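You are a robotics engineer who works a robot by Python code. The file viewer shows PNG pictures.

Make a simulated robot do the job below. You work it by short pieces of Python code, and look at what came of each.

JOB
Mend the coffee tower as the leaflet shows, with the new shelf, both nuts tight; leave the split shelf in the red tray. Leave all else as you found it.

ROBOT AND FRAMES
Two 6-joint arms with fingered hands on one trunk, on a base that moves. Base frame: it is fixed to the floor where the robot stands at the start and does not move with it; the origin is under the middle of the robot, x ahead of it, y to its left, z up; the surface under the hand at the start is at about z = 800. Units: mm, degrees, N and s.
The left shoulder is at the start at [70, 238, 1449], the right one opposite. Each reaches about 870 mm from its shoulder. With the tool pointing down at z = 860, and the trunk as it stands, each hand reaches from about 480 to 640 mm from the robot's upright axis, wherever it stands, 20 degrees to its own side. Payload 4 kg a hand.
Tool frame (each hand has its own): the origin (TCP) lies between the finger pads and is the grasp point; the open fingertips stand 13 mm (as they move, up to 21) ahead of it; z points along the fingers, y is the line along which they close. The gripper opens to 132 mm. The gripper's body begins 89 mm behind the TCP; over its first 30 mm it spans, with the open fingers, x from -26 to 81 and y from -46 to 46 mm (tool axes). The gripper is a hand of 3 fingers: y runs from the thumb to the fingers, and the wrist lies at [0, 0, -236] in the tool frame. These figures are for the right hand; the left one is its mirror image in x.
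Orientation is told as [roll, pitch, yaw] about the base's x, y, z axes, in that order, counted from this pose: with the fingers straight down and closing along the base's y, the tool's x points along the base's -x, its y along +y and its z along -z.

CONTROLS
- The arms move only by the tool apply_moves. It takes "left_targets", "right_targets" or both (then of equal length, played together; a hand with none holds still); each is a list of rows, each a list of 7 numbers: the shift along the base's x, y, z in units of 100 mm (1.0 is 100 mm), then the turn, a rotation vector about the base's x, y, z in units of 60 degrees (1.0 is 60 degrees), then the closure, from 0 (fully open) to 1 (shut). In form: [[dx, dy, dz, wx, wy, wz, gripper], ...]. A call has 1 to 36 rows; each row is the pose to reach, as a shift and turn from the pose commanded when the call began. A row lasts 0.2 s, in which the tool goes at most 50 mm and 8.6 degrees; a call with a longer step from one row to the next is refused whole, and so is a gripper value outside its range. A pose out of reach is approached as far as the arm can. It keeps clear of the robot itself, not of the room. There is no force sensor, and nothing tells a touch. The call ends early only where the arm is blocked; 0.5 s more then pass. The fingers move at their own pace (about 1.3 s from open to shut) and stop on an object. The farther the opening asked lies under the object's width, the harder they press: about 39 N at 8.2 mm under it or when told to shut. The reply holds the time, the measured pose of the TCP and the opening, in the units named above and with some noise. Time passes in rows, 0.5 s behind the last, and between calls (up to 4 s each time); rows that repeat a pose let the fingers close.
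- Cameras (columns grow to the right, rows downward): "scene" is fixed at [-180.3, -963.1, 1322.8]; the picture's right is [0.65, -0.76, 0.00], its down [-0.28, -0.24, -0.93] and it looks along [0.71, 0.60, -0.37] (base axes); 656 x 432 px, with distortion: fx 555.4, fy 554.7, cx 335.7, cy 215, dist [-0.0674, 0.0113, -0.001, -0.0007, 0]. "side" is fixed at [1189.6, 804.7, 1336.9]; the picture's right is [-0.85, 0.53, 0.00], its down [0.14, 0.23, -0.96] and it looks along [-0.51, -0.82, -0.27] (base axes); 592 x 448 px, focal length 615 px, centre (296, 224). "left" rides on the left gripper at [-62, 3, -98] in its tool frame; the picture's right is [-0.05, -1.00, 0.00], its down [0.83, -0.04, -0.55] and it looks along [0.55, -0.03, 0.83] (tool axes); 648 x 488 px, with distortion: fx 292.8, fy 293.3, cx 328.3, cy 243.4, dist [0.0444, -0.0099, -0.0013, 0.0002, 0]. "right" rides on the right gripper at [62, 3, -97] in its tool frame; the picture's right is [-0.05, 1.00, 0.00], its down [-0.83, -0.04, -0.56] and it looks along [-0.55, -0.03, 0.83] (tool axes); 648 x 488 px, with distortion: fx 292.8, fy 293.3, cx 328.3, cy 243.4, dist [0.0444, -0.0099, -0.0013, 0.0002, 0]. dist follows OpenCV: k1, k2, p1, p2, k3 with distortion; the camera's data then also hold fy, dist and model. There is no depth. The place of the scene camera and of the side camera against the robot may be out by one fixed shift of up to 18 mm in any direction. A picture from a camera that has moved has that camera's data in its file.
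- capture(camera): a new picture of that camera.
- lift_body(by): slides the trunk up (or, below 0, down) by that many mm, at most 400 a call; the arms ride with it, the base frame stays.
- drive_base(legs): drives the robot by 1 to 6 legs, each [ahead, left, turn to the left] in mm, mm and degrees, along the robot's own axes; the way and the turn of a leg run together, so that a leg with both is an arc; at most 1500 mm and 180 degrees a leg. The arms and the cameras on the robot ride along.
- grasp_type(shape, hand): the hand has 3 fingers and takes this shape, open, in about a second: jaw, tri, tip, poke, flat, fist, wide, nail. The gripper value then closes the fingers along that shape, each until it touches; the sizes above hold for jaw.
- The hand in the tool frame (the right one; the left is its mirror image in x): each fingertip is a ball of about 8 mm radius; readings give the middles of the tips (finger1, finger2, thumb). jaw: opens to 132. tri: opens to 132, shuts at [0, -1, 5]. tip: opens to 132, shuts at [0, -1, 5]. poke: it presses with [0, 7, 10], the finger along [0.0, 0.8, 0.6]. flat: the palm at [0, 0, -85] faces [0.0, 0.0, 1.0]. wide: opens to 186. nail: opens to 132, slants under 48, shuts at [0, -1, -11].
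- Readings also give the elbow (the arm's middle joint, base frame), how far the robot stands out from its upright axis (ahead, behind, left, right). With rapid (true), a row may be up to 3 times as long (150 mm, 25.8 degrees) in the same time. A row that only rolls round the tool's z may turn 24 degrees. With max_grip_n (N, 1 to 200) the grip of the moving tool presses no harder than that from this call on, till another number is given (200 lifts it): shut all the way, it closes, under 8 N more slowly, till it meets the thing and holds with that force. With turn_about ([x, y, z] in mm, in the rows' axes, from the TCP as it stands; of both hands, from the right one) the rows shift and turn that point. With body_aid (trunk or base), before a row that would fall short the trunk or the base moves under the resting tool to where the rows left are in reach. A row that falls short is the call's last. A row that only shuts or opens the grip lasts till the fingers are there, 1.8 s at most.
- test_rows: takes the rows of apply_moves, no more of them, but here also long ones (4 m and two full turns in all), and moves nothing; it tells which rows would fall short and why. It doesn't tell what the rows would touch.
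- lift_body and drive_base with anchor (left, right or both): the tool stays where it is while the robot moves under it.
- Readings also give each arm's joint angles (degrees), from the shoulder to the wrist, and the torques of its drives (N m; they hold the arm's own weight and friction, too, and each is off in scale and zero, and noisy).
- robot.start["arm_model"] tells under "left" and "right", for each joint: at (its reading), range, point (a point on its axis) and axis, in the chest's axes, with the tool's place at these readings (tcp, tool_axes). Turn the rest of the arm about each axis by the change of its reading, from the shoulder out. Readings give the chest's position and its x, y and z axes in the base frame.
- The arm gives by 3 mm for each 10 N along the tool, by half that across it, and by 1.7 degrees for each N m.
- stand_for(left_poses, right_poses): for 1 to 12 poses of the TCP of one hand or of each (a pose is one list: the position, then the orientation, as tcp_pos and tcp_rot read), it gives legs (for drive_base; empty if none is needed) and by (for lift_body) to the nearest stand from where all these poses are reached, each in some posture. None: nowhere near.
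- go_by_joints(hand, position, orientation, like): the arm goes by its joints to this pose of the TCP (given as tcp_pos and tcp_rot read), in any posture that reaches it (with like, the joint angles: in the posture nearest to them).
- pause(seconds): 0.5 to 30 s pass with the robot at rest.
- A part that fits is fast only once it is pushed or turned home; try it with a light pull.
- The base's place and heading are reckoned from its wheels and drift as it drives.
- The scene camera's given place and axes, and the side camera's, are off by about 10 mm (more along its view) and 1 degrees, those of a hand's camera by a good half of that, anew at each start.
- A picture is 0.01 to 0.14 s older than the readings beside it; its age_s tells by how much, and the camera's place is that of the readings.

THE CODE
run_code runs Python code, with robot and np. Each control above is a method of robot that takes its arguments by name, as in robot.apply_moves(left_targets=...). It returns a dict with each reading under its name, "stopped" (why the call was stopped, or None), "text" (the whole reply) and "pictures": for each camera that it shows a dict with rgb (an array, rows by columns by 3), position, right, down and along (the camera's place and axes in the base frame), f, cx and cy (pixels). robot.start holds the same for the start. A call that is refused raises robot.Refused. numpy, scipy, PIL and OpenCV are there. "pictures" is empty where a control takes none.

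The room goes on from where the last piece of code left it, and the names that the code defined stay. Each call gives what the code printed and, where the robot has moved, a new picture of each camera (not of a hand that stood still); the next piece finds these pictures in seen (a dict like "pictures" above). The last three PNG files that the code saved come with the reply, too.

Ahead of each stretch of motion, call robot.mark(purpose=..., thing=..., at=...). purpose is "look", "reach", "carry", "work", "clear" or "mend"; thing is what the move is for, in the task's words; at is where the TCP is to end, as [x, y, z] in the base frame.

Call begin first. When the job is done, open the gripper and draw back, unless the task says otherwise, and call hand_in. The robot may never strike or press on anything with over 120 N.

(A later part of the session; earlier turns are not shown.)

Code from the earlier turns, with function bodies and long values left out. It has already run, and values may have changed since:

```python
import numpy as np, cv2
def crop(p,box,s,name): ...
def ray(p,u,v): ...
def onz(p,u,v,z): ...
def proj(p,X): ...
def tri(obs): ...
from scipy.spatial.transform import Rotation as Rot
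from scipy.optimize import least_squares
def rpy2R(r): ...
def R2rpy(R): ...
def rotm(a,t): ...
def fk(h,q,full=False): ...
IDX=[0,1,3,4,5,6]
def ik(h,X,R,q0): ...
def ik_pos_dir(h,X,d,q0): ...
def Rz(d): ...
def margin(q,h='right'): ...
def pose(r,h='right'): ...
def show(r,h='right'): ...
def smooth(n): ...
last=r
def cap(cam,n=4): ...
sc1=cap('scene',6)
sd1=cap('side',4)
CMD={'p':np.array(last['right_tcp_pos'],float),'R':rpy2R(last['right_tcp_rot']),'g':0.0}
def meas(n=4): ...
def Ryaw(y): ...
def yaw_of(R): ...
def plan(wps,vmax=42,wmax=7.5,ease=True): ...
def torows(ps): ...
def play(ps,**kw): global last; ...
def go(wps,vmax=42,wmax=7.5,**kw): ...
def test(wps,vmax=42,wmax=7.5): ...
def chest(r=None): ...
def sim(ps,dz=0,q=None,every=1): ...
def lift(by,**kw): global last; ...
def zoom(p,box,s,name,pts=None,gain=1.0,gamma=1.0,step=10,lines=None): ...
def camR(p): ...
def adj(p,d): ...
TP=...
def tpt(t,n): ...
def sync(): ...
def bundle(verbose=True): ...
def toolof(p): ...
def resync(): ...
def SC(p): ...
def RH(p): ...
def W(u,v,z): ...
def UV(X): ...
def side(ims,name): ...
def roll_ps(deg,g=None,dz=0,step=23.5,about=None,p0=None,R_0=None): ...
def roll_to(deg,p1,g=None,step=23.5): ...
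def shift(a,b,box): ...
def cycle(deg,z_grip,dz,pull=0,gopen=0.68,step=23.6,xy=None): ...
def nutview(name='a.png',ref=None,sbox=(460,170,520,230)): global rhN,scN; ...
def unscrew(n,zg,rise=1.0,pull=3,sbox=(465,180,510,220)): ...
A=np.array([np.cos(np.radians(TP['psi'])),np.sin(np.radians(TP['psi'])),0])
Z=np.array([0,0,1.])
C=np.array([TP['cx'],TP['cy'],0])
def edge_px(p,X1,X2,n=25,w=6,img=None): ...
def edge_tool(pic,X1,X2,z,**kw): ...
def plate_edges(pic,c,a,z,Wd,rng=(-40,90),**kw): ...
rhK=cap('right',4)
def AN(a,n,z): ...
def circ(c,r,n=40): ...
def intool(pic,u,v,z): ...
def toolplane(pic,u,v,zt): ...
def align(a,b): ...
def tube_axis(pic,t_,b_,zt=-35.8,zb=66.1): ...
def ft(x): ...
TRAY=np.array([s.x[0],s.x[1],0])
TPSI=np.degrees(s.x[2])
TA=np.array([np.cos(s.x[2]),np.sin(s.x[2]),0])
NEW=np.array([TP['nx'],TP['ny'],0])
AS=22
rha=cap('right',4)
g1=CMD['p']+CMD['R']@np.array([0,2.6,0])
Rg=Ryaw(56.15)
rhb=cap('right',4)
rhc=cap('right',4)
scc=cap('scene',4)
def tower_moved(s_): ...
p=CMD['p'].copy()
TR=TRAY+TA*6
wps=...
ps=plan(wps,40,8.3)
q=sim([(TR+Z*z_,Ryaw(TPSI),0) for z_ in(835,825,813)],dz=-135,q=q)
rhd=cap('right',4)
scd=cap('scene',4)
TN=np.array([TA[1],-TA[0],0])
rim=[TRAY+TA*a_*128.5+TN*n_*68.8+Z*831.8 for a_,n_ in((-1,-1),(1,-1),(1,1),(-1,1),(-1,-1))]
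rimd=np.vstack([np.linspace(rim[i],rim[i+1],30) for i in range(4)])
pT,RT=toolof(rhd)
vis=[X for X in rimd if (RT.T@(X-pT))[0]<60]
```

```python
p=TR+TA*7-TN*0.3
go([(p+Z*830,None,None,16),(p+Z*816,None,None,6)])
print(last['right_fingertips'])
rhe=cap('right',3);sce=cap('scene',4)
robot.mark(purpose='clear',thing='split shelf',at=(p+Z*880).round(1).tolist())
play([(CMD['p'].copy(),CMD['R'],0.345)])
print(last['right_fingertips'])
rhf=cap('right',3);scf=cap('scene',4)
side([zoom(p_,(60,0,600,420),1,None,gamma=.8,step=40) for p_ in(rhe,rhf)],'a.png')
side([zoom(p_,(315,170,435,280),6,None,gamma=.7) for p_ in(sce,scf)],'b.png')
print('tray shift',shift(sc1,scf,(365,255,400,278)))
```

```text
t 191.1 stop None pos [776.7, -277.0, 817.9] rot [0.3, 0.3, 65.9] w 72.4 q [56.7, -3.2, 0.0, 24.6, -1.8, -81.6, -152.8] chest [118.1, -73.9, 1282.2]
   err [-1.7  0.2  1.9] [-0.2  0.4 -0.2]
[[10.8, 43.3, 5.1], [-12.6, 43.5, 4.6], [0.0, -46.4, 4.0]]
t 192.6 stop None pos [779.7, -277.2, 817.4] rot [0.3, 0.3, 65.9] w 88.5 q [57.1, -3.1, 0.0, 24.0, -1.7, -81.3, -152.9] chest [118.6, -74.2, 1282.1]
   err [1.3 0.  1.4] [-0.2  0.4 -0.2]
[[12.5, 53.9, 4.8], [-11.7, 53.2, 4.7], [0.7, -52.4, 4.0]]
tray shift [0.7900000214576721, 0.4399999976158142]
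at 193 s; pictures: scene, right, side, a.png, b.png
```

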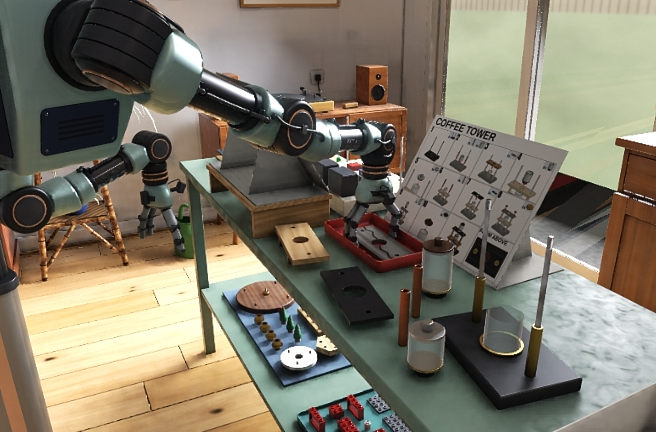

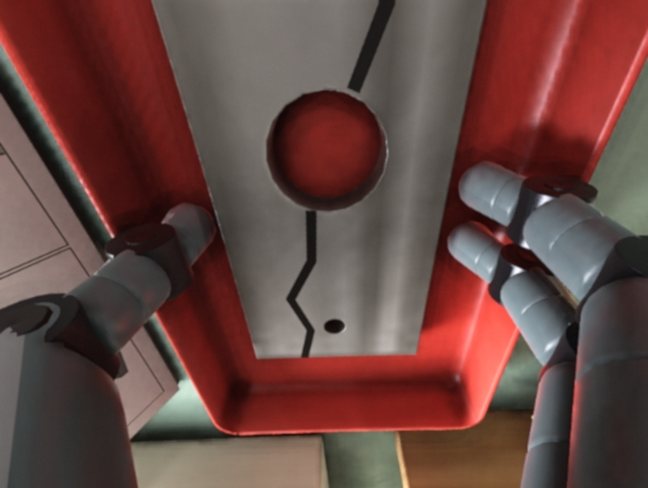

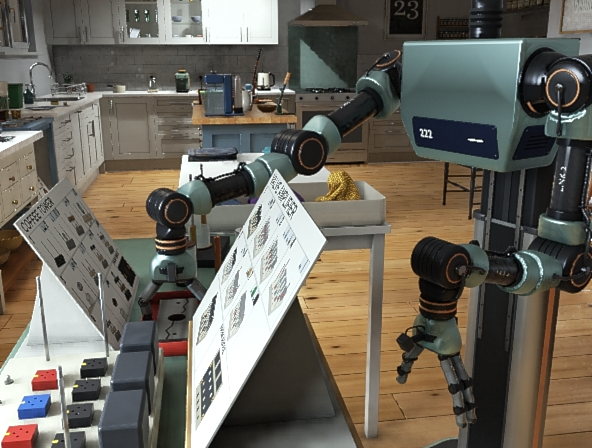

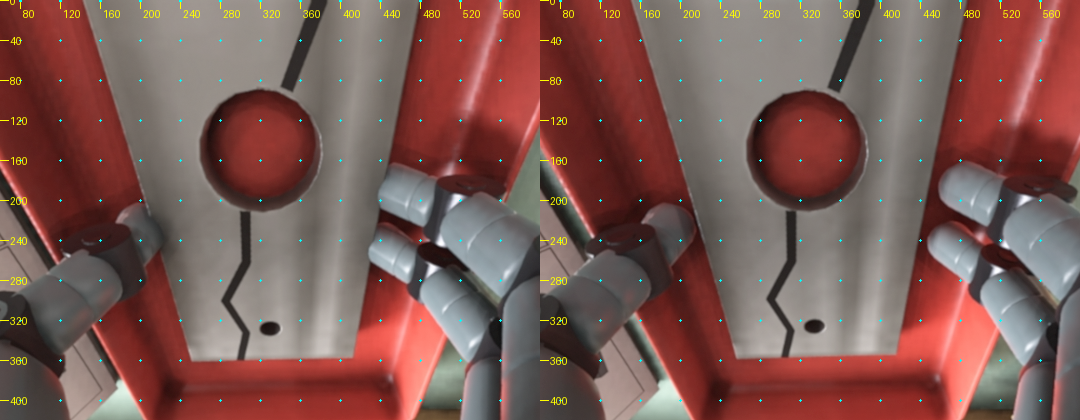

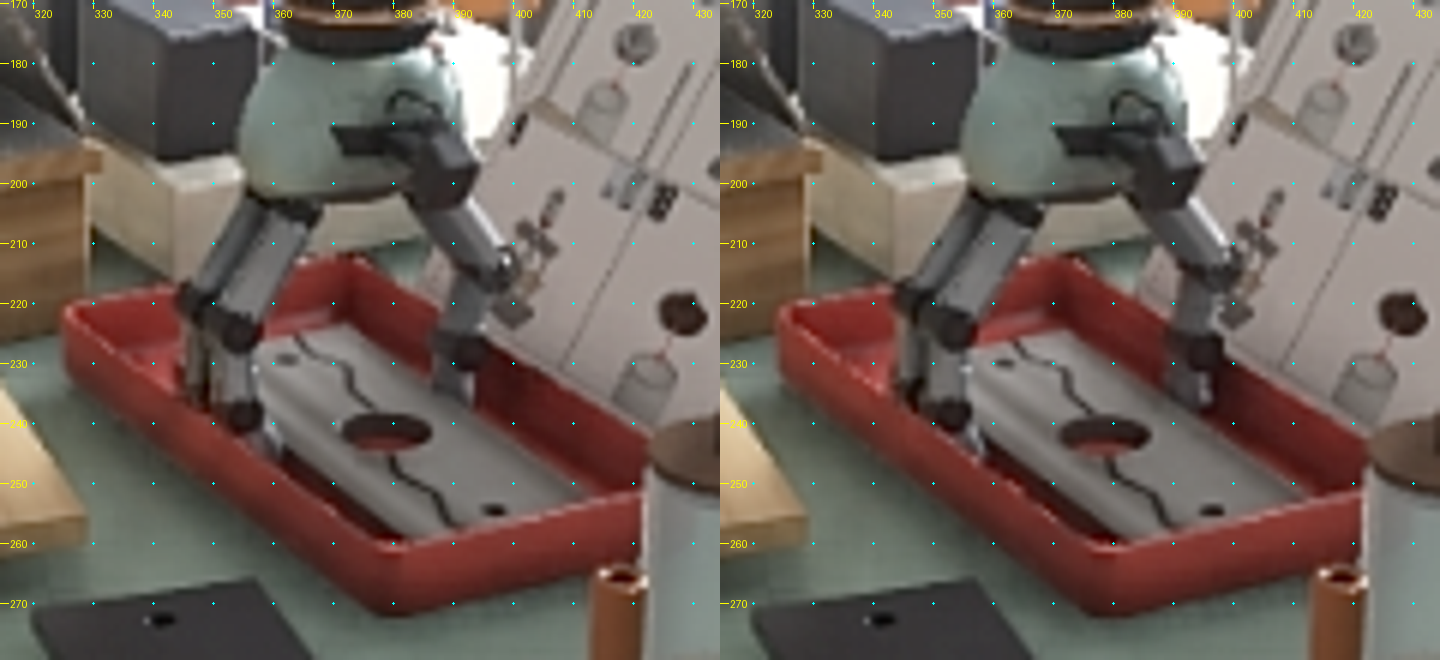

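```python
X,e=tri([(SC(sc1),268,89),(sd1,275,169)]);print('leaf2 top corner',X,UV(X),e)
X,e=tri([(SC(sc1),328,191),(sd1,193,319)]);print('leaf2 bottom corner',X,UV(X),e)
for uv in[(254,238),(330,226)]: X=onz(SC(sc1),*uv,800.6);print('box',X,UV(X))
G=NEW+AS*A;print('grip',G,UV(G),'far end',UV(tpt(TP,'newLF')),UV(tpt(TP,'newLB')))
zoom(rhK,(330,400,500,488),6,'b.png',gamma=.8)
zoom(rha,(430,395,545,488),8,'a.png',gamma=.8,pts=proj(RH(rha),[tpt(TP,k) for k in('newR','newC','newL','newRF','newRB','newLB','newLF')]))
p=CMD['p'].copy()
wps=[(p+Z*6,None,0.385,8),(p+Z*50,None,None,25),((p+G)/2*[1,1,0]+Z*880,Ryaw(61),0.25),(G+Z*868,Ryaw(56.1),0.2),(G+Z*850,None,0.2,12)]
ps=plan(wps,38,8.3);q=sim(ps)
```

```text
leaf2 top corner [ 687.8  -55.8 1151.7] [ 647.6  238.3 1151.7] [4.15482988130878, 4.154829881308941]
leaf2 bottom corner [ 816.7 -119.9  891.5] [791.5 234.3 891.5] [4.506325642601468, 4.506325642601538]
box [633.  -36.2 800.6] [589.6 233.  800.6]
box [ 806.  -129.5  800.6] [785.8 221.1 800.6]
grip [ 657.3 -158.9    0. ] [663.2 131.9   0. ] far end [636.3 215.5 830.8] [715.1 202.7 830.8]
0 [ 778.4 -277.2  819.8] 66 [  57.5   -2.9   23.3   -1.5  -80.8 -153.3] 0.0
1 [ 778.4 -277.2  838.7] 66 [  55.1   -2.9   31.4   -1.6  -86.5 -153.5] 0.0
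2 [ 778.4 -277.2  862.4] 66 [  54.    -3.    37.8   -1.7  -91.8 -153.6] 0.0
3 [ 756.9 -256.2  871. ] 64 [  47.4   -5.5   51.2   -3.7  -98.7 -150.7] 0.0
4 [ 731.5 -231.4  876.8] 62 [  41.8   -8.9   61.8   -6.7 -103.8 -147.7] 0.0
5 [ 706.1 -206.5  877.7] 60 [  36.8  -12.8   69.7  -10.6 -106.9 -145.3] 0.0
6 [ 680.6 -181.7  872.6] 58 [  32.   -17.2   75.5  -15.2 -108.  -143.4] 0.0
7 [ 657.3 -158.9  867. ] 56 [  27.5  -21.7   79.9  -20.  -108.  -142. ] 0.0
8 [ 657.3 -158.9  855.7] 56 [  27.1  -21.3   78.6  -19.6 -106.3 -141.6] 0.0
9 [ 657.3 -158.9  850. ] 56 [  26.8  -21.1   77.9  -19.4 -105.5 -141.5] 0.0
at 193 s; pictures: b.png, a.png
```

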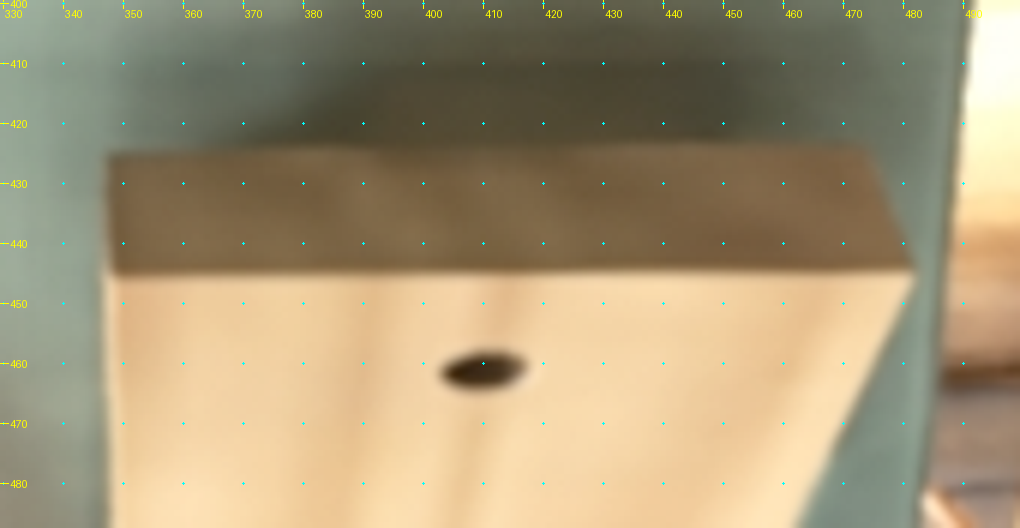

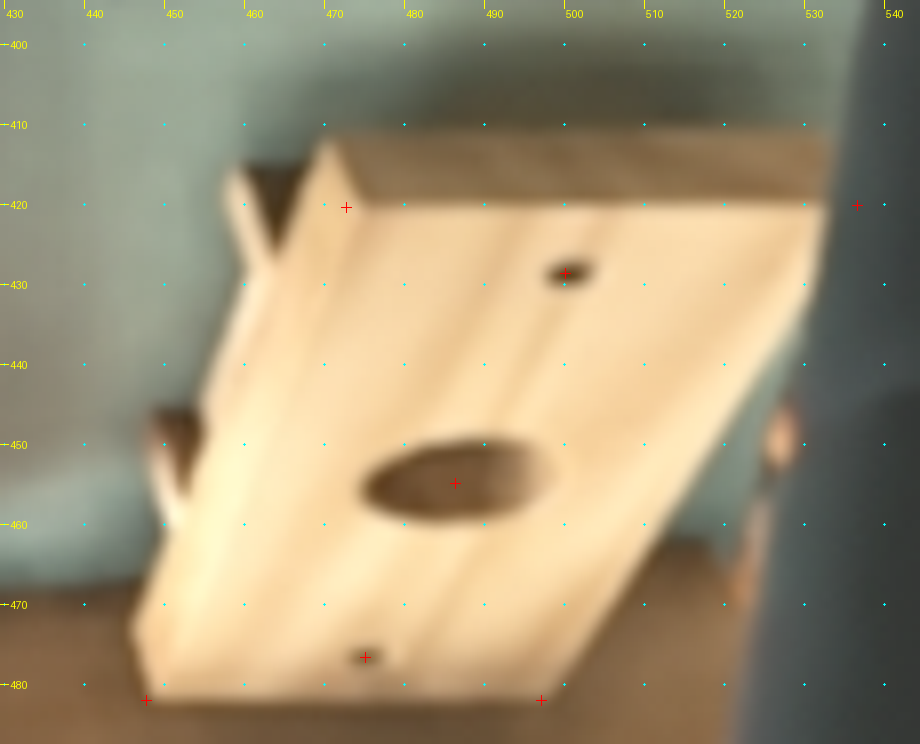

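```python
AS=19;G=NEW+AS*A
robot.mark(purpose='reach',thing='new shelf',at=(G+Z*830).round(1).tolist())
wps=[(p+Z*6,None,0.385,8),(p+Z*48,None,None,25),((p+G)/2*[1,1,0]+Z*874,Ryaw(61),0.25),(G+Z*862,Ryaw(56.1),0.2),(G+Z*850,None,0.2,8)]
go(wps,38,8.3)
rhg=cap('right',4);scg=cap('scene',4);print(toolof(rhg)[0],last['right_fingertips'])
NA=np.array([np.cos(np.radians(TP['npsi'])),np.sin(np.radians(TP['npsi'])),0])
o,E=plate_edges(rhg,NEW,NA,TP['nz'],TP['Wm'],rng=(-20,95))
zoom(rhg,(130,0,530,400),3,'a.png',gamma=1.0,step=20,pts=np.vstack([E,proj(RH(rhg),[tpt(TP,k) for k in('newC','newL','newLB','newLF')])]))
zoom(scg,(260,140,440,290),6,'b.png',gamma=.7);print('tray shift',shift(sc1,scg,(365,263,400,278)))
```

```text
t 194.5 stop None pos [695.3, -200.3, 867.9] rot [-0.2, 0.0, 59.4] w 99.1 q [33.9, -14.6, 0.0, 72.5, -12.7, -106.7, -144.8] chest [118.5, -74.2, 1282.1]
   err [ 39.7 -38.9  17.9] [-0.1 -0.2  3.3]
[ 695.9 -199.5  868.8] [[12.3, 58.7, 5.5], [-12.2, 58.9, 5.9], [-0.3, -58.8, 4.0]]
front {'off': np.float64(92.39), 'ang': np.float64(-0.44), 'rms': np.float64(0.33), 'n': 17, 'mid': [-47.2, 92.7, 37.8]} 
back {'off': np.float64(17.29), 'ang': np.float64(3.21), 'rms': np.float64(0.06), 'n': 23, 'mid': [-26.0, 15.8, 38.0]} 
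 centre y 54.84 width 75.1 ang 1.38
tray shift None
at 195 s; pictures: scene, right, side, a.png, b.png
```

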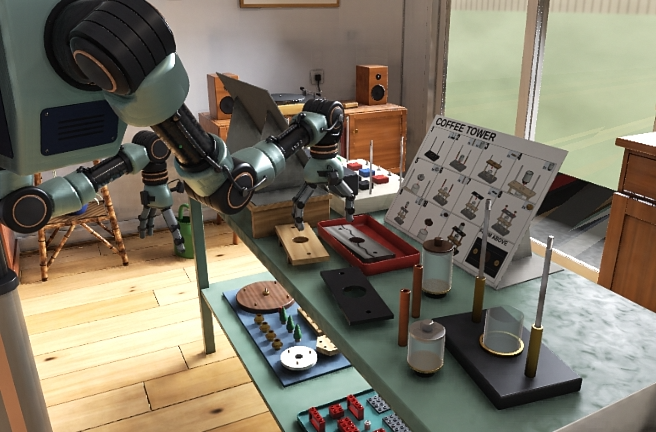

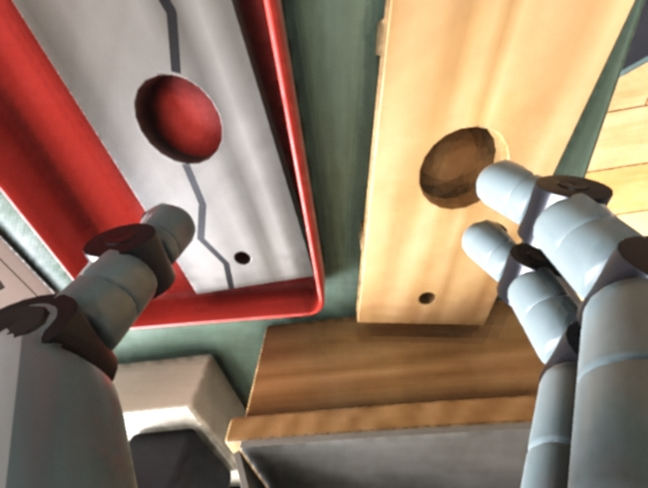

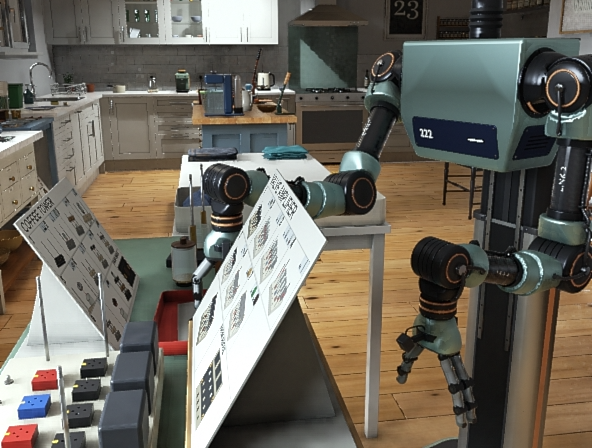

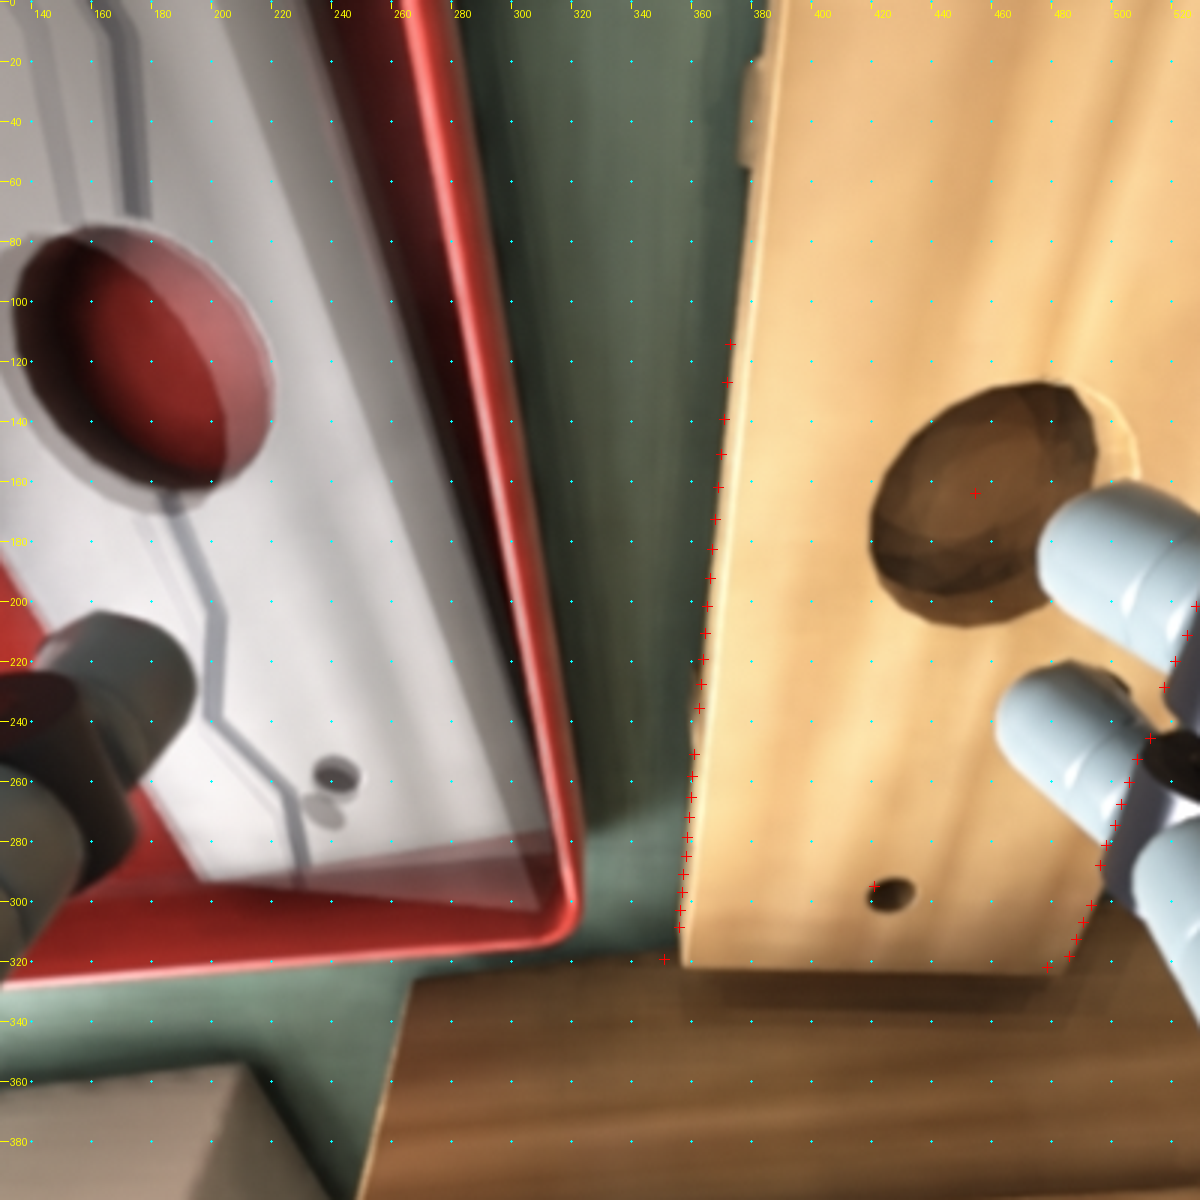

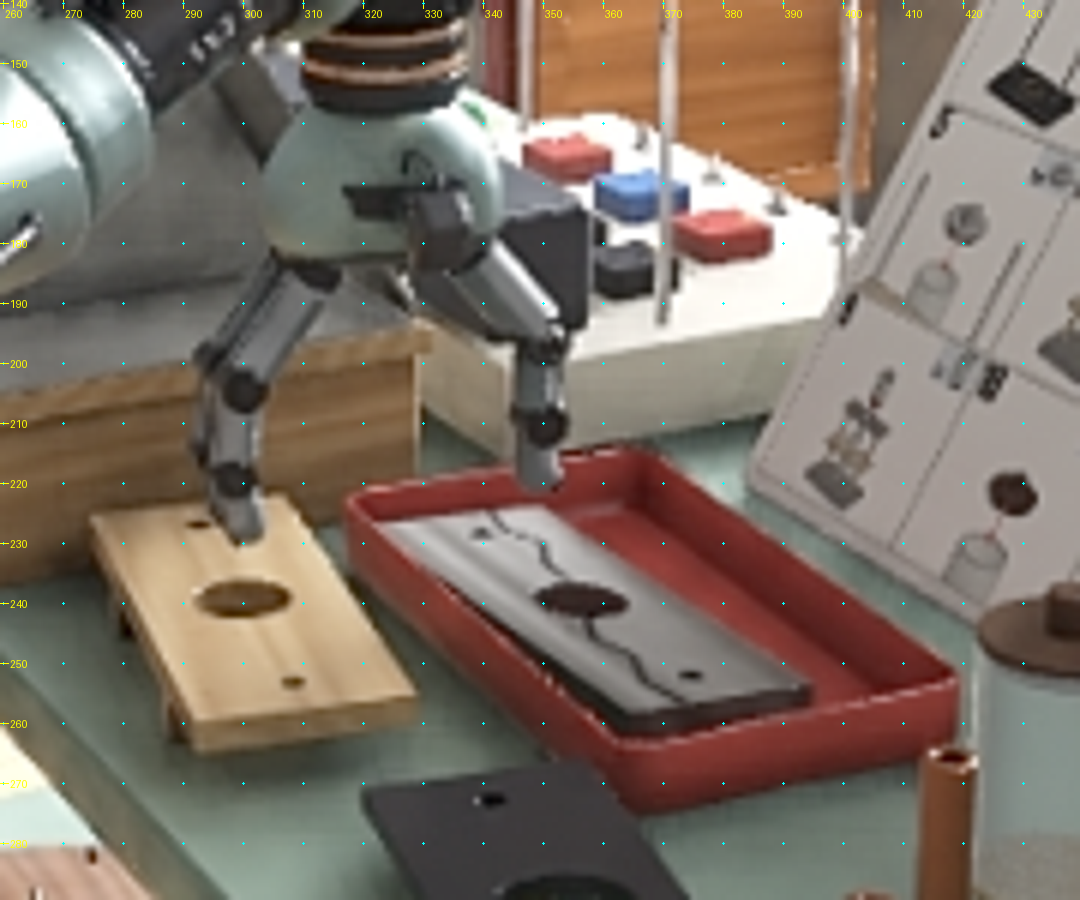

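```python
print(last['text'])
rhh=cap('right',3);sch=cap('scene',4);sdh=cap('side',3)
zoom(rhh,(0,0,648,400),2,'a.png',step=20)
side([zoom(p_,(300,195,445,285),5,None,gamma=.7) for p_ in(scf,sch)],'b.png')
```

```text
clock: 194.5
left_tcp_pos: [503.8, 164.0, 783.2]
left_tcp_rot: [0.2, 0.0, 0.1]
left_grip_width: 131.6
left_shape: jaw
left_fingertips: [[-11.6, 73.6, 5.1], [12.1, 74.5, 5.0], [0.2, -75.5, 4.5]]
left_joint angles: [-4.2, 0.3, 0.0, 110.6, 0.3, -106.4, 90.1]
left_joint torques: [6.33, -1.2, -0.4, 5.87, -0.04, 0.24, 0.18]
left_elbow: [190.1, 162.2, 960.1]
right_tcp_pos: [695.3, -200.3, 867.9]
right_tcp_rot: [-0.2, 0.0, 59.4]
right_grip_width: 99.1
right_shape: jaw
right_fingertips: [[12.3, 58.7, 5.5], [-12.2, 58.9, 5.9], [-0.3, -58.8, 4.0]]
right_joint angles: [33.9, -14.6, 0.0, 72.5, -12.7, -106.7, -144.8]
right_joint torques: [9.82, -4.62, -1.22, 4.76, -0.03, -0.02, 0.05]
right_elbow: [383.8, -232.9, 1044.3]
right hand out of reach, approached as far as the arm can: row 7 (row 7: the arm would meet the robot's body; short by 25.0 mm and 1.0 degrees)
right joints allow a turn about the tool's z of: [310.0, -20.0]
trunk travel left (down, up): [-729.0, 211.0]
robot x, y, heading: [116.5, -76.9, -0.2]
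stands out: [652.0, 256.0, 323.0, 304.0]
chest position: [118.5, -74.2, 1282.1]
chest axes: [[1.0, 0.0021, -0.0025], [-0.0021, 1.0, -0.0001], [0.0025, 0.0001, 1.0]]
at 195 s; pictures: a.png, b.png
```

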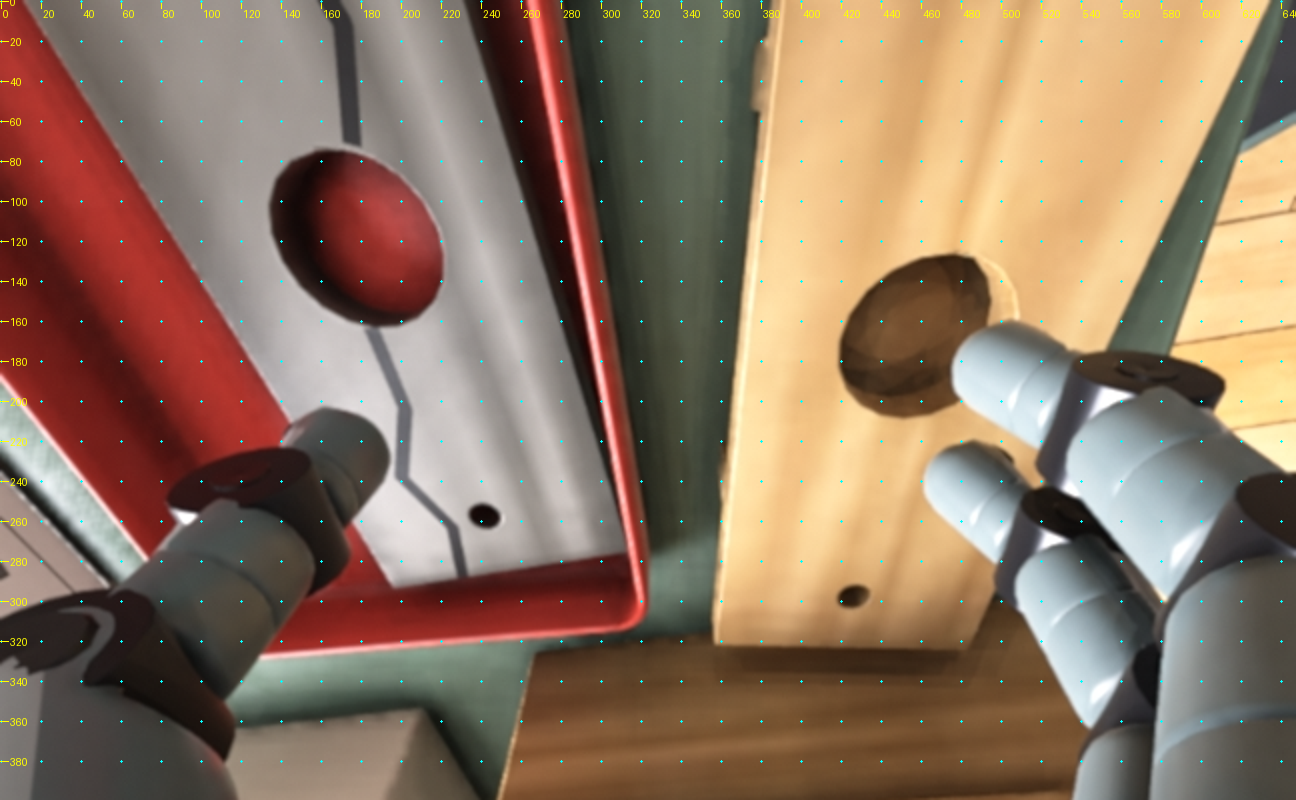

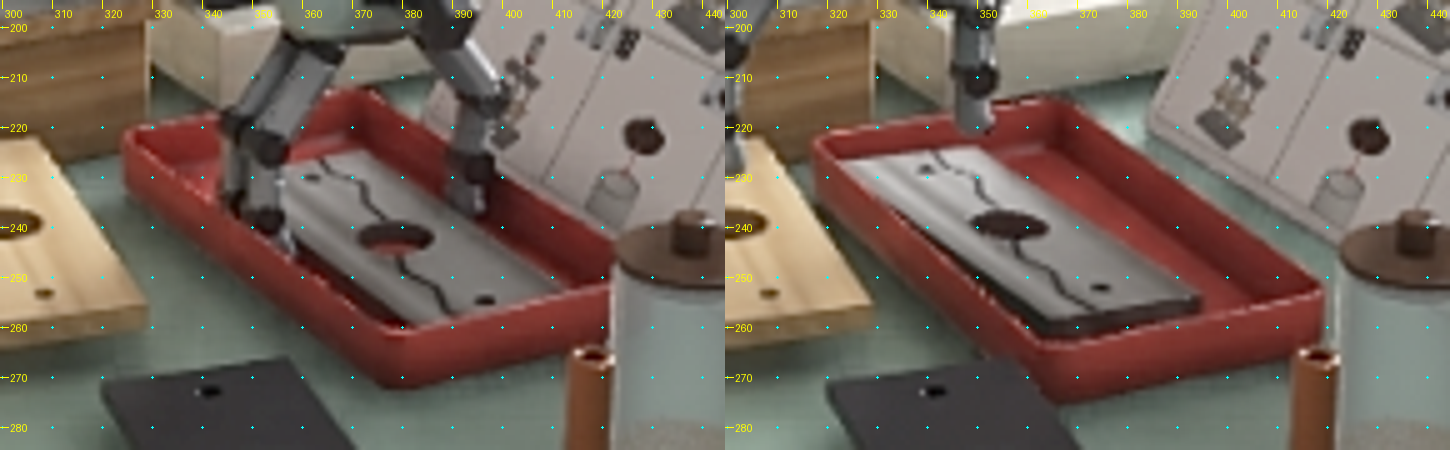

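```python
CMD['p'],CMD['R']=toolof(rhh);CMD['g']=0.25
for n,a_,b_ in(('far hole',(241.3,257.3),(339.8,228.2)),('centre',(177,118),(356.3,239.5)),('LB',(196,293),(350.5,223.5))):
    print(n,tri([(RH(rhh),*a_),(SC(sch),*b_)]))
for uv in [(374.7,252),(364,258.5),(394.5,253.8)]: print([onz(SC(sch),*uv,z_) for z_ in(813.6,825)])
obs_t=[(RH(rhh),{'F':[(265,10),(293,160),(318,285)],'L':[(140,327.5),(220,321),(300,314.5)],'B':[(10,202),(40,238),(65,268)]}),
       (SC(sch),{'F':[(321,227),(340,244),(357,259)],'R':[(370,262.5),(392,257.7),(414,252.8)],'L':[(324,221.3),(340,218.2),(360,214.4)],'B':[(371,217.5),(392,232.5),(414,248)]})]
s=least_squares(ft,[750,-280,1.14,250,135,832]);print(s.x,np.degrees(s.x[2]),np.std(s.fun),'moved',s.x[:2]-TRAY[:2])
TRAY2=np.array([s.x[0],s.x[1],0]);TPSI2=np.degrees(s.x[2])
def test1(X,R):
    r=robot.test_rows(right_targets=torows([(np.array(X,float),R,CMD['g'])]));print(r['text'].split('right fingertips')[0])
test1(G+Z*830,Ryaw(56))
test1(NEW+Z*830,Ryaw(56))
test1(NEW-19*A+Z*830,Ryaw(56))
```

```text
far hole (array([ 768.1, -188.2,  821. ]), [2.743349265244055, 2.7433492652442153])
centre (array([ 740.2, -259.4,  819.4]), [2.5724707492253756, 2.572470749225505])
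LB (array([ 821.1, -179.1,  813.2]), [3.560333180521597, 3.560333180521742])
[array([ 724.6, -325. ,  813.6]), array([ 704.2, -339.2,  825. ])]
[array([ 683.1, -326.4,  813.6]), array([ 663.5, -340.6,  825. ])]
[array([ 743.8, -364.3,  813.6]), array([ 723. , -377.7,  825. ])]
[ 750.5 -276.1    1.1  254.1  136.3  830. ] 63.6019553949062 0.8313051036801123 moved [-22.9  13.1]
right hand would fall short: row 1 (row 1: the arm would meet the robot's body; short by 66.0 mm and 4.0 degrees; no clear posture reaches the last pose from here; it does with the base 0.0 mm ahead and 100.0 to the left; it does with the tool turned by [8.0, 12.0, 0.0] degrees about the base axes; with body_aid the robot looks for a place from which the rows are in reach)

right hand would fall short: row 1 (row 1: the arm would meet the robot's body; short by 66.0 mm and 4.0 degrees; the last pose is in reach with the trunk moved by 200.0 mm; with body_aid the robot looks for a place from which the rows are in reach)

right hand would fall short: row 1 (row 1: the arm would meet the robot's body; short by 71.0 mm and 4.0 degrees; the last pose is in reach with the trunk moved by 200.0 mm; with body_aid the robot looks for a place from which the rows are in reach)
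at 195 s; pictures: scene, side
```

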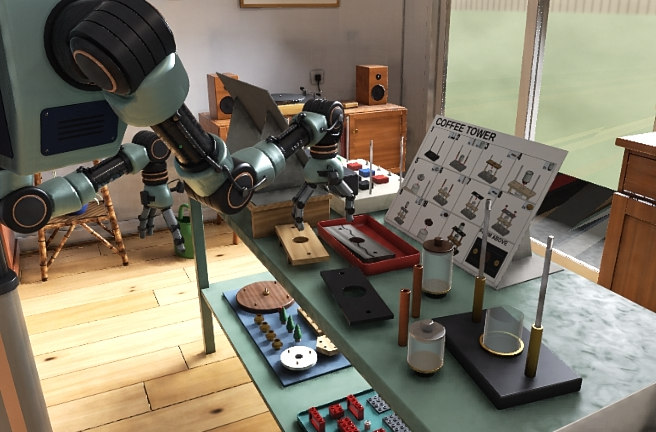

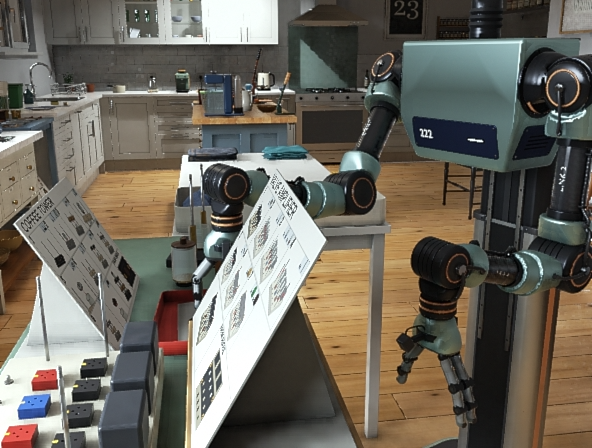

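```python
GB=NEW-19*A
for dz in(100,140,170,190,207):
    for z_ in(828,865):
        r=robot.test_rows(right_targets=torows([(CMD['p']+(GB+Z*(z_-dz)-CMD['p'])*np.array([.0,.0,.5]),Ryaw(-30),.25),(GB+Z*(z_-dz),Ryaw(-124),CMD['g'])]))
        q,e=ik('right',chest()[1].T@(GB+Z*(z_-dz)-chest()[0]),Ryaw(-124),[25,-15,0,60,-15,-80,40])
        print(dz,z_,q[IDX],r['text'].split('right fingertips')[0][:170].strip())
# pose of the split shelf in the tray from the hand picture alone
def pnp_res(x):
    R=Rot.from_rotvec(x[3:]).as_matrix();p_=RH(rhh)
    L=np.array([[78.2,0,0],[0,0,0],[100.2,-39.9,0]]);d=(proj(p_,L@R.T+x[:3])-[(241.3,257.3),(177.5,118),(196,293)]).ravel()
    n=R[:,2];r=[]
    for uv,yy in[((25,35),-39.9),((90,135),-39.9),((130,197),-39.9),((238,20),39.9),((275,150),39.9),((305,248),39.9)]:
        o,dd=ray(p_,*uv);X=o+dd*((x[:3]-o)@n)/(dd@n);r.append(((X-x[:3])@R[:,1]-yy)*2)
    return np.r_[d,r]
s=least_squares(pnp_res,[745,-258,815,0,0,1.2]);print(s.x[:3],Rot.from_rotvec(s.x[3:]).as_euler('ZYX',degrees=True),s.fun)
```

```text
100 828 [ 20.5 -14.3  67.3 -13.3 -88.5  39.5] right hand would fall short: row 2 (row 2: the arm would meet the robot's body; short by 77.0 mm and 78.0 degrees; the last pose is in reach with the trunk moved by 100.0
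100 865 [ 20.  -15.5  74.5 -14.5 -95.1  38.1] right hand would fall short: row 2 (row 2: the arm would meet the robot's body; short by 73.0 mm and 85.0 degrees; the last pose is in reach with the trunk moved by 150.0
140 828 [ 22.2 -13.   57.6 -12.1 -80.7  41. ] right hand would fall short: row 2 (row 2: the arm would meet the robot's body; short by 78.0 mm and 67.0 degrees; the last pose is in reach with the trunk moved by 50.0
140 865 [ 20.6 -14.2  66.7 -13.2 -88.   39.6] right hand would fall short: row 2 (row 2: the arm would meet the robot's body; short by 78.0 mm and 78.0 degrees; the last pose is in reach with the trunk moved by 100.0
170 828 [ 24.8 -12.1  48.2 -11.3 -73.9  42.4] right hand would fall short: row 2 (row 2: the arm would meet the robot's body; short by 70.0 mm and 53.0 degrees; the last pose is in reach with the trunk moved by 50.0
170 865 [ 21.8 -13.3  59.5 -12.3 -82.1  40.7] right hand would fall short: row 2 (row 2: the arm would meet the robot's body; short by 79.0 mm and 69.0 degrees; no clear posture reaches the last pose from here; it do
190 828 [ 27.5 -11.5  40.1 -10.9 -68.5  43.4] every row is in reach
190 865 [ 23.2 -12.6  53.8 -11.8 -77.9  41.6] right hand would fall short: row 2 (row 2: the arm would meet the robot's body; short by 76.0 mm and 62.0 degrees; the last pose is in reach with the trunk moved by 50.0
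207 828 [ 31.2 -11.   30.4 -10.5 -62.6  44.7] every row is in reach
207 865 [ 24.8 -12.1  48.2 -11.3 -73.9  42.4] right hand would fall short: row 2 (row 2: the arm would meet the robot's body; short by 70.0 mm and 53.0 degrees; the last pose is in reach with the trunk moved by 50.0
[ 739.7 -257.7  818.1] [67.9  1.1 -1.7] [-0.7 -0.7 -1.8  1.7 -1.9  0.6  0.2 -0.5 -1.4  0.4 -1.6 -1.3]
at 195 s; pictures: scene, side
```

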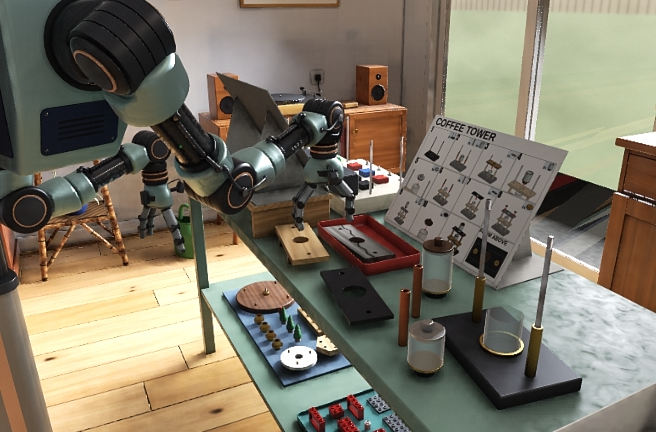

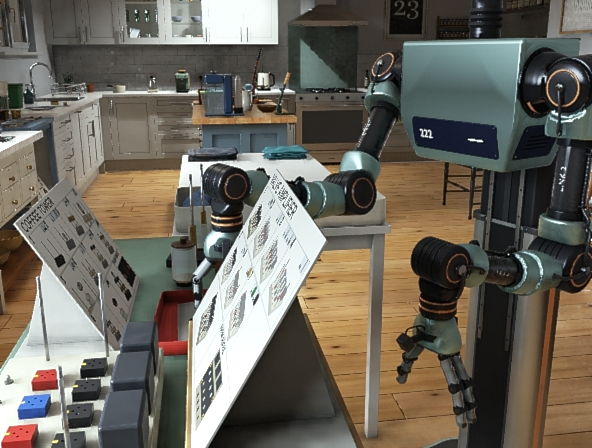

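```python
H=np.array([618,-258,868.]);YB=56.1-180
ps=plan([(H,Ryaw(36),0.27)],38,8.3)
ps+=roll_ps(YB-36,g=0.27,p0=ps[-1][0],R_0=ps[-1][1])
sim(ps,every=3);print(robot.test_rows(right_targets=torows(ps))['text'][:200])
GB=NEW-22*A
def nxt(dz):
    way=[(H-Z*dz*k/5,Ryaw(YB),.27) for k in range(1,6)]+[(X-Z*dz,Ryaw(YB),.27) for X in(NEW-60*A+Z*858,GB+Z*846,GB+Z*828,GB+Z*842,NEW-50*A+Z*862,NEW-110*A+Z*900,NEW-200*A+Z*960)]
    print(dz,robot.test_rows(right_targets=torows(ps+way))['text'][:230],len(ps))
nxt(208);nxt(200)
```

```text
0 [ 682.8 -209.1  868.8] 55 [  31.7  -13.6   76.3  -12.2 -108.3 -141.9] 0.0
3 [ 618. -258.  868.] 36 [  19.5   -9.3   95.9   -9.6 -115.  -126.9] 2.3
4 [ 618. -258.  868.] 13 [  19.5   -9.3   95.9   -9.6 -115.  -104.1] 2.3
5 [ 618. -258.  868.] -10 [  19.5   -9.3   95.9   -9.6 -115.   -81.2] 2.3
6 [ 618. -258.  868.] -33 [  19.5   -9.3   95.9   -9.6 -115.   -58.4] 2.3
7 [ 618. -258.  868.] -55 [  19.5   -9.3   95.9   -9.6 -115.   -35.5] 2.3
8 [ 618. -258.  868.] -78 [  19.5   -9.3   95.9   -9.6 -115.   -12.7] 2.3
9 [ 618. -258.  868.] -101 [  19.5   -9.3   95.9   -9.6 -115.    10.2] 2.3
10 [ 618. -258.  868.] -124 [  19.5   -9.3   95.9   -9.6 -115.    33. ] 2.3
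right hand would fall short: row 1, 2, 3, 4, 5, 6, 7, 8, 9, 10, 11 (row 1: the arm would meet the robot's body; short by 6.0 mm and 1.0 degrees; the last pose is in reach with the trunk moved by 50.0 
208 right hand would fall short: row 1, 2, 3, 4, 5, 6, 7, 8, 9, 10, 11, 12, 13, 14, 15, 16, 17, 18, 19, 20, 21, 22, 23 (row 1: the arm would meet the robot's body; short by 6.0 mm and 1.0 degrees; another posture of the arm reaches th 11
200 right hand would fall short: row 1, 2, 3, 4, 5, 6, 7, 8, 9, 10, 11, 12, 13, 14, 15, 16, 17, 18, 19, 20, 21, 22, 23 (row 1: the arm would meet the robot's body; short by 6.0 mm and 1.0 degrees; another posture of the arm reaches th 11
at 195 s; pictures: scene, side
```

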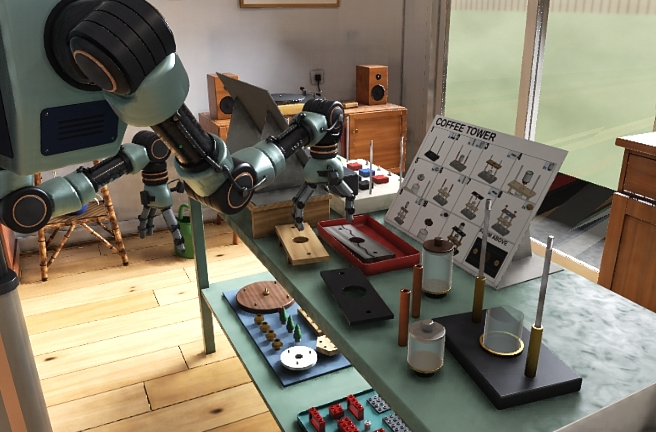

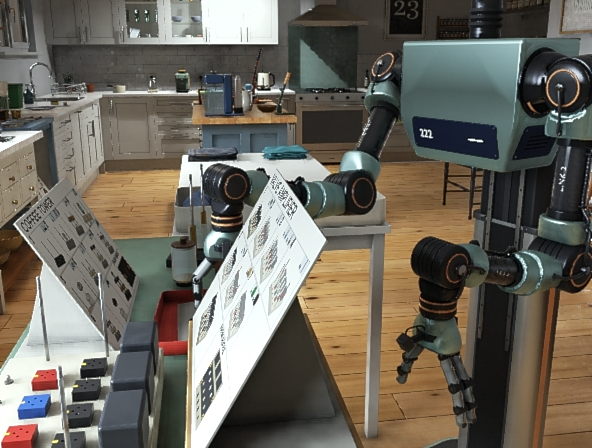

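```python
def nxt(dz,off=24):
    GB=NEW-off*A
    wps=[(np.array([690,-235,850+dz-dz]),Ryaw(35),.27),(np.array([650,-285,985.-dz]),Ryaw(-35),.27),(NEW-110*A+Z*(895-dz),Ryaw(-100),.27),(NEW-62*A+Z*(860-dz),Ryaw(YB),.27),(GB+Z*(843-dz),None,None,20)]
    ps=plan(wps,38,8.3)
    way=[(X-Z*dz,Ryaw(YB),.27) for X in(GB+Z*828,GB+Z*842,NEW-55*A+Z*860,NEW-110*A+Z*895,NEW-200*A+Z*960,NEW-300*A+Z*1030)]
    print(dz,len(ps),robot.test_rows(right_targets=torows(ps+way))['text'][:330]);return ps+way
ps=nxt(208);sim(ps,every=3);nxt(200);nxt(190);
```

```text
208 26 right hand would fall short: row 24, 25, 26, 27, 28, 29 (row 24: the arm would meet the robot's body; short by 8.0 mm and 1.0 degrees; another posture of the arm reaches the last pose; with body_aid the robot looks for a place from which the rows are in reach)
right fingertips at the last pose, as now bent (base frame): [[531.0,
0 [ 694.8 -205.2  865.8] 55 [  34.1  -13.4   71.9  -11.6 -106.4 -140.9] 0.0
3 [ 687.8 -237.7  846.1] 31 [  31.4   -9.3   73.6   -8.1 -105.2 -118.4] 0.0
6 [ 674.1 -254.9  821. ] 7 [  27.7   -7.2   75.2   -6.4 -103.   -95.1] 0.0
9 [ 660.4 -272.1  795.9] -17 [  24.4   -4.9   76.1   -4.5 -100.5  -71.8] 0.0
12 [ 643.9 -283.4  768.8] -41 [ 20.8  -3.4  76.6  -3.1 -97.4 -48.1] 0.0
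15 [ 619.1 -277.2  735.5] -65 [ 16.   -4.3  77.3  -4.1 -93.2 -23.9] 0.0
18 [ 594.3 -270.9  702.2] -89 [ 11.7  -5.2  76.8  -5.  -88.5   0.4] 0.0
21 [ 597.8 -246.2  667.8] -113 [ 13.9  -7.7  67.1  -7.4 -81.2  26.2] 0.0
24 [ 626.4 -204.2  638.9] -124 [ 24.2 -10.7  45.7 -10.3 -70.6  41.9] 0.0
27 [ 631.4 -196.9  634. ] -124 [ 26.8 -11.1  40.5 -10.6 -68.   43.1] 0.0
30 [ 532.3 -342.4  752. ] -124 [  0.1   6.4  99.7   6.6 -99.7  35.1] 0.0
31 [ 476. -425.  822.] -124 [ -10.2   34.4  116.7   34.7 -101.9   49.1] 0.0
200 26 right hand would fall short: row 24, 25, 26, 27, 28, 29 (row 24: the arm would meet the robot's body; short by 15.0 mm and 2.0 degrees; another posture of the arm reaches the last pose; with body_aid the robot looks for a place from which the rows are in reach)
right fingertips at the last pose, as now bent (base frame): [[531.0
190 26 right hand would fall short: row 24, 25, 26, 27, 28, 29 (row 24: the arm would meet the robot's body; short by 19.0 mm and 3.0 degrees; another posture of the arm reaches the last pose; with body_aid the robot looks for a place from which the rows are in reach)
right fingertips at the last pose, as now bent (base frame): [[531.0
at 195 s; pictures: scene, side
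```

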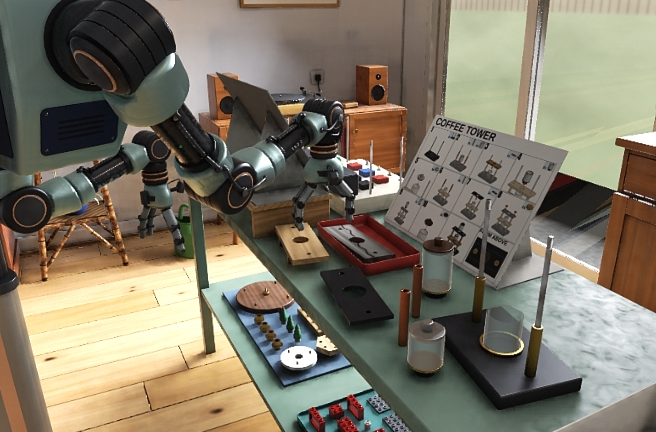

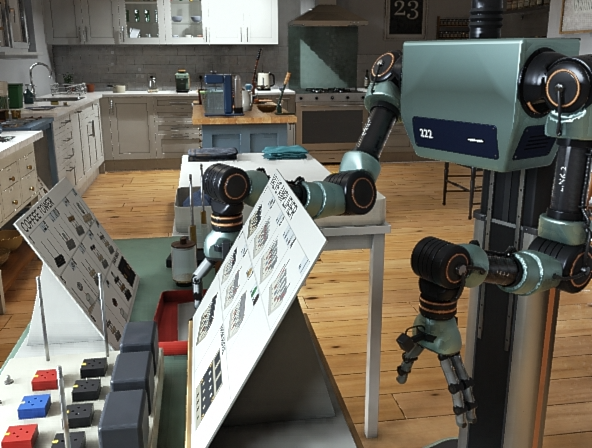

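```python
def sh(X): return np.array(X)-[0,105,0]
way=[(sh(X),R_,.25) for X,R_ in((CMD['p'],CMD['R']),(G+Z*862,Ryaw(56)),(G+Z*828,Ryaw(56)),(G+Z*870,Ryaw(56)))]
t_=robot.test_rows(right_targets=torows(way))['text'];print(t_[:300])
if 'every row' in t_:
    robot.mark(purpose='reach',thing='new shelf (side step to bring it in reach)',at=(G+Z*830).round(1).tolist())
    r=robot.drive_base(legs=[[0,105,0]],anchor='right');last=r;show(r);print(r['robot x, y, heading'],r['text'][-400:])
    rhi=cap('right',3);print(toolof(rhi)[0],toolof(rhh)[0],R2rpy(toolof(rhi)[1]),R2rpy(toolof(rhh)[1]))
    print('far hole seen',onz(RH(rhh),426.3,297.7,TP['nz']),tpt(TP,'newL'),'img shift',shift(rhh,rhi,(380,270,470,345)))
```

```text
every row is in reach
right fingertips at the last pose, as now bent (base frame): [[599.0, -244.0, 865.0], [612.0, -225.0, 865.0], [704.0, -301.0, 867.0]]
t 197.6 stop None pos [696.7, -198.4, 869.3] rot [-0.1, -0.1, 59.5] w 102.9 q [33.1, -0.9, 0.0, 76.3, -0.8, -109.1, -149.1] chest [119.4, 31.3, 1282.3]
[114.9, 32.7, 0.4] [33.1, -0.9, 0.0, 76.3, -0.8, -109.1, -149.1]
right_joint torques: [10.06, -0.67, -1.43, 4.87, -0.11, 0.08, 0.04]
right_elbow: [387.1, -200.0, 1030.2]
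trunk travel left (down, up): [-729.0, 211.0]
robot x, y, heading: [114.9, 32.7, 0.4]
stands out: [652.0, 256.0, 322.0, 310.0]
chest position: [119.4, 31.3, 1282.3]
chest axes: [[1.0, 0.0029, -0.0023], [-0.0029, 1.0, 0.0004], [0.0023, -0.0004, 1.0]]
[ 697.9 -198.5  869.4] [ 695.8 -199.3  869. ] [-0.2  0.1 59.3] [-0.1  0.1 59.3]
far hole seen [ 686.9 -108.2  830.8] [ 688.7 -112.3  830.8] img shift [0.7599999904632568, -0.41999998688697815]
at 198 s; pictures: scene, left, side
```

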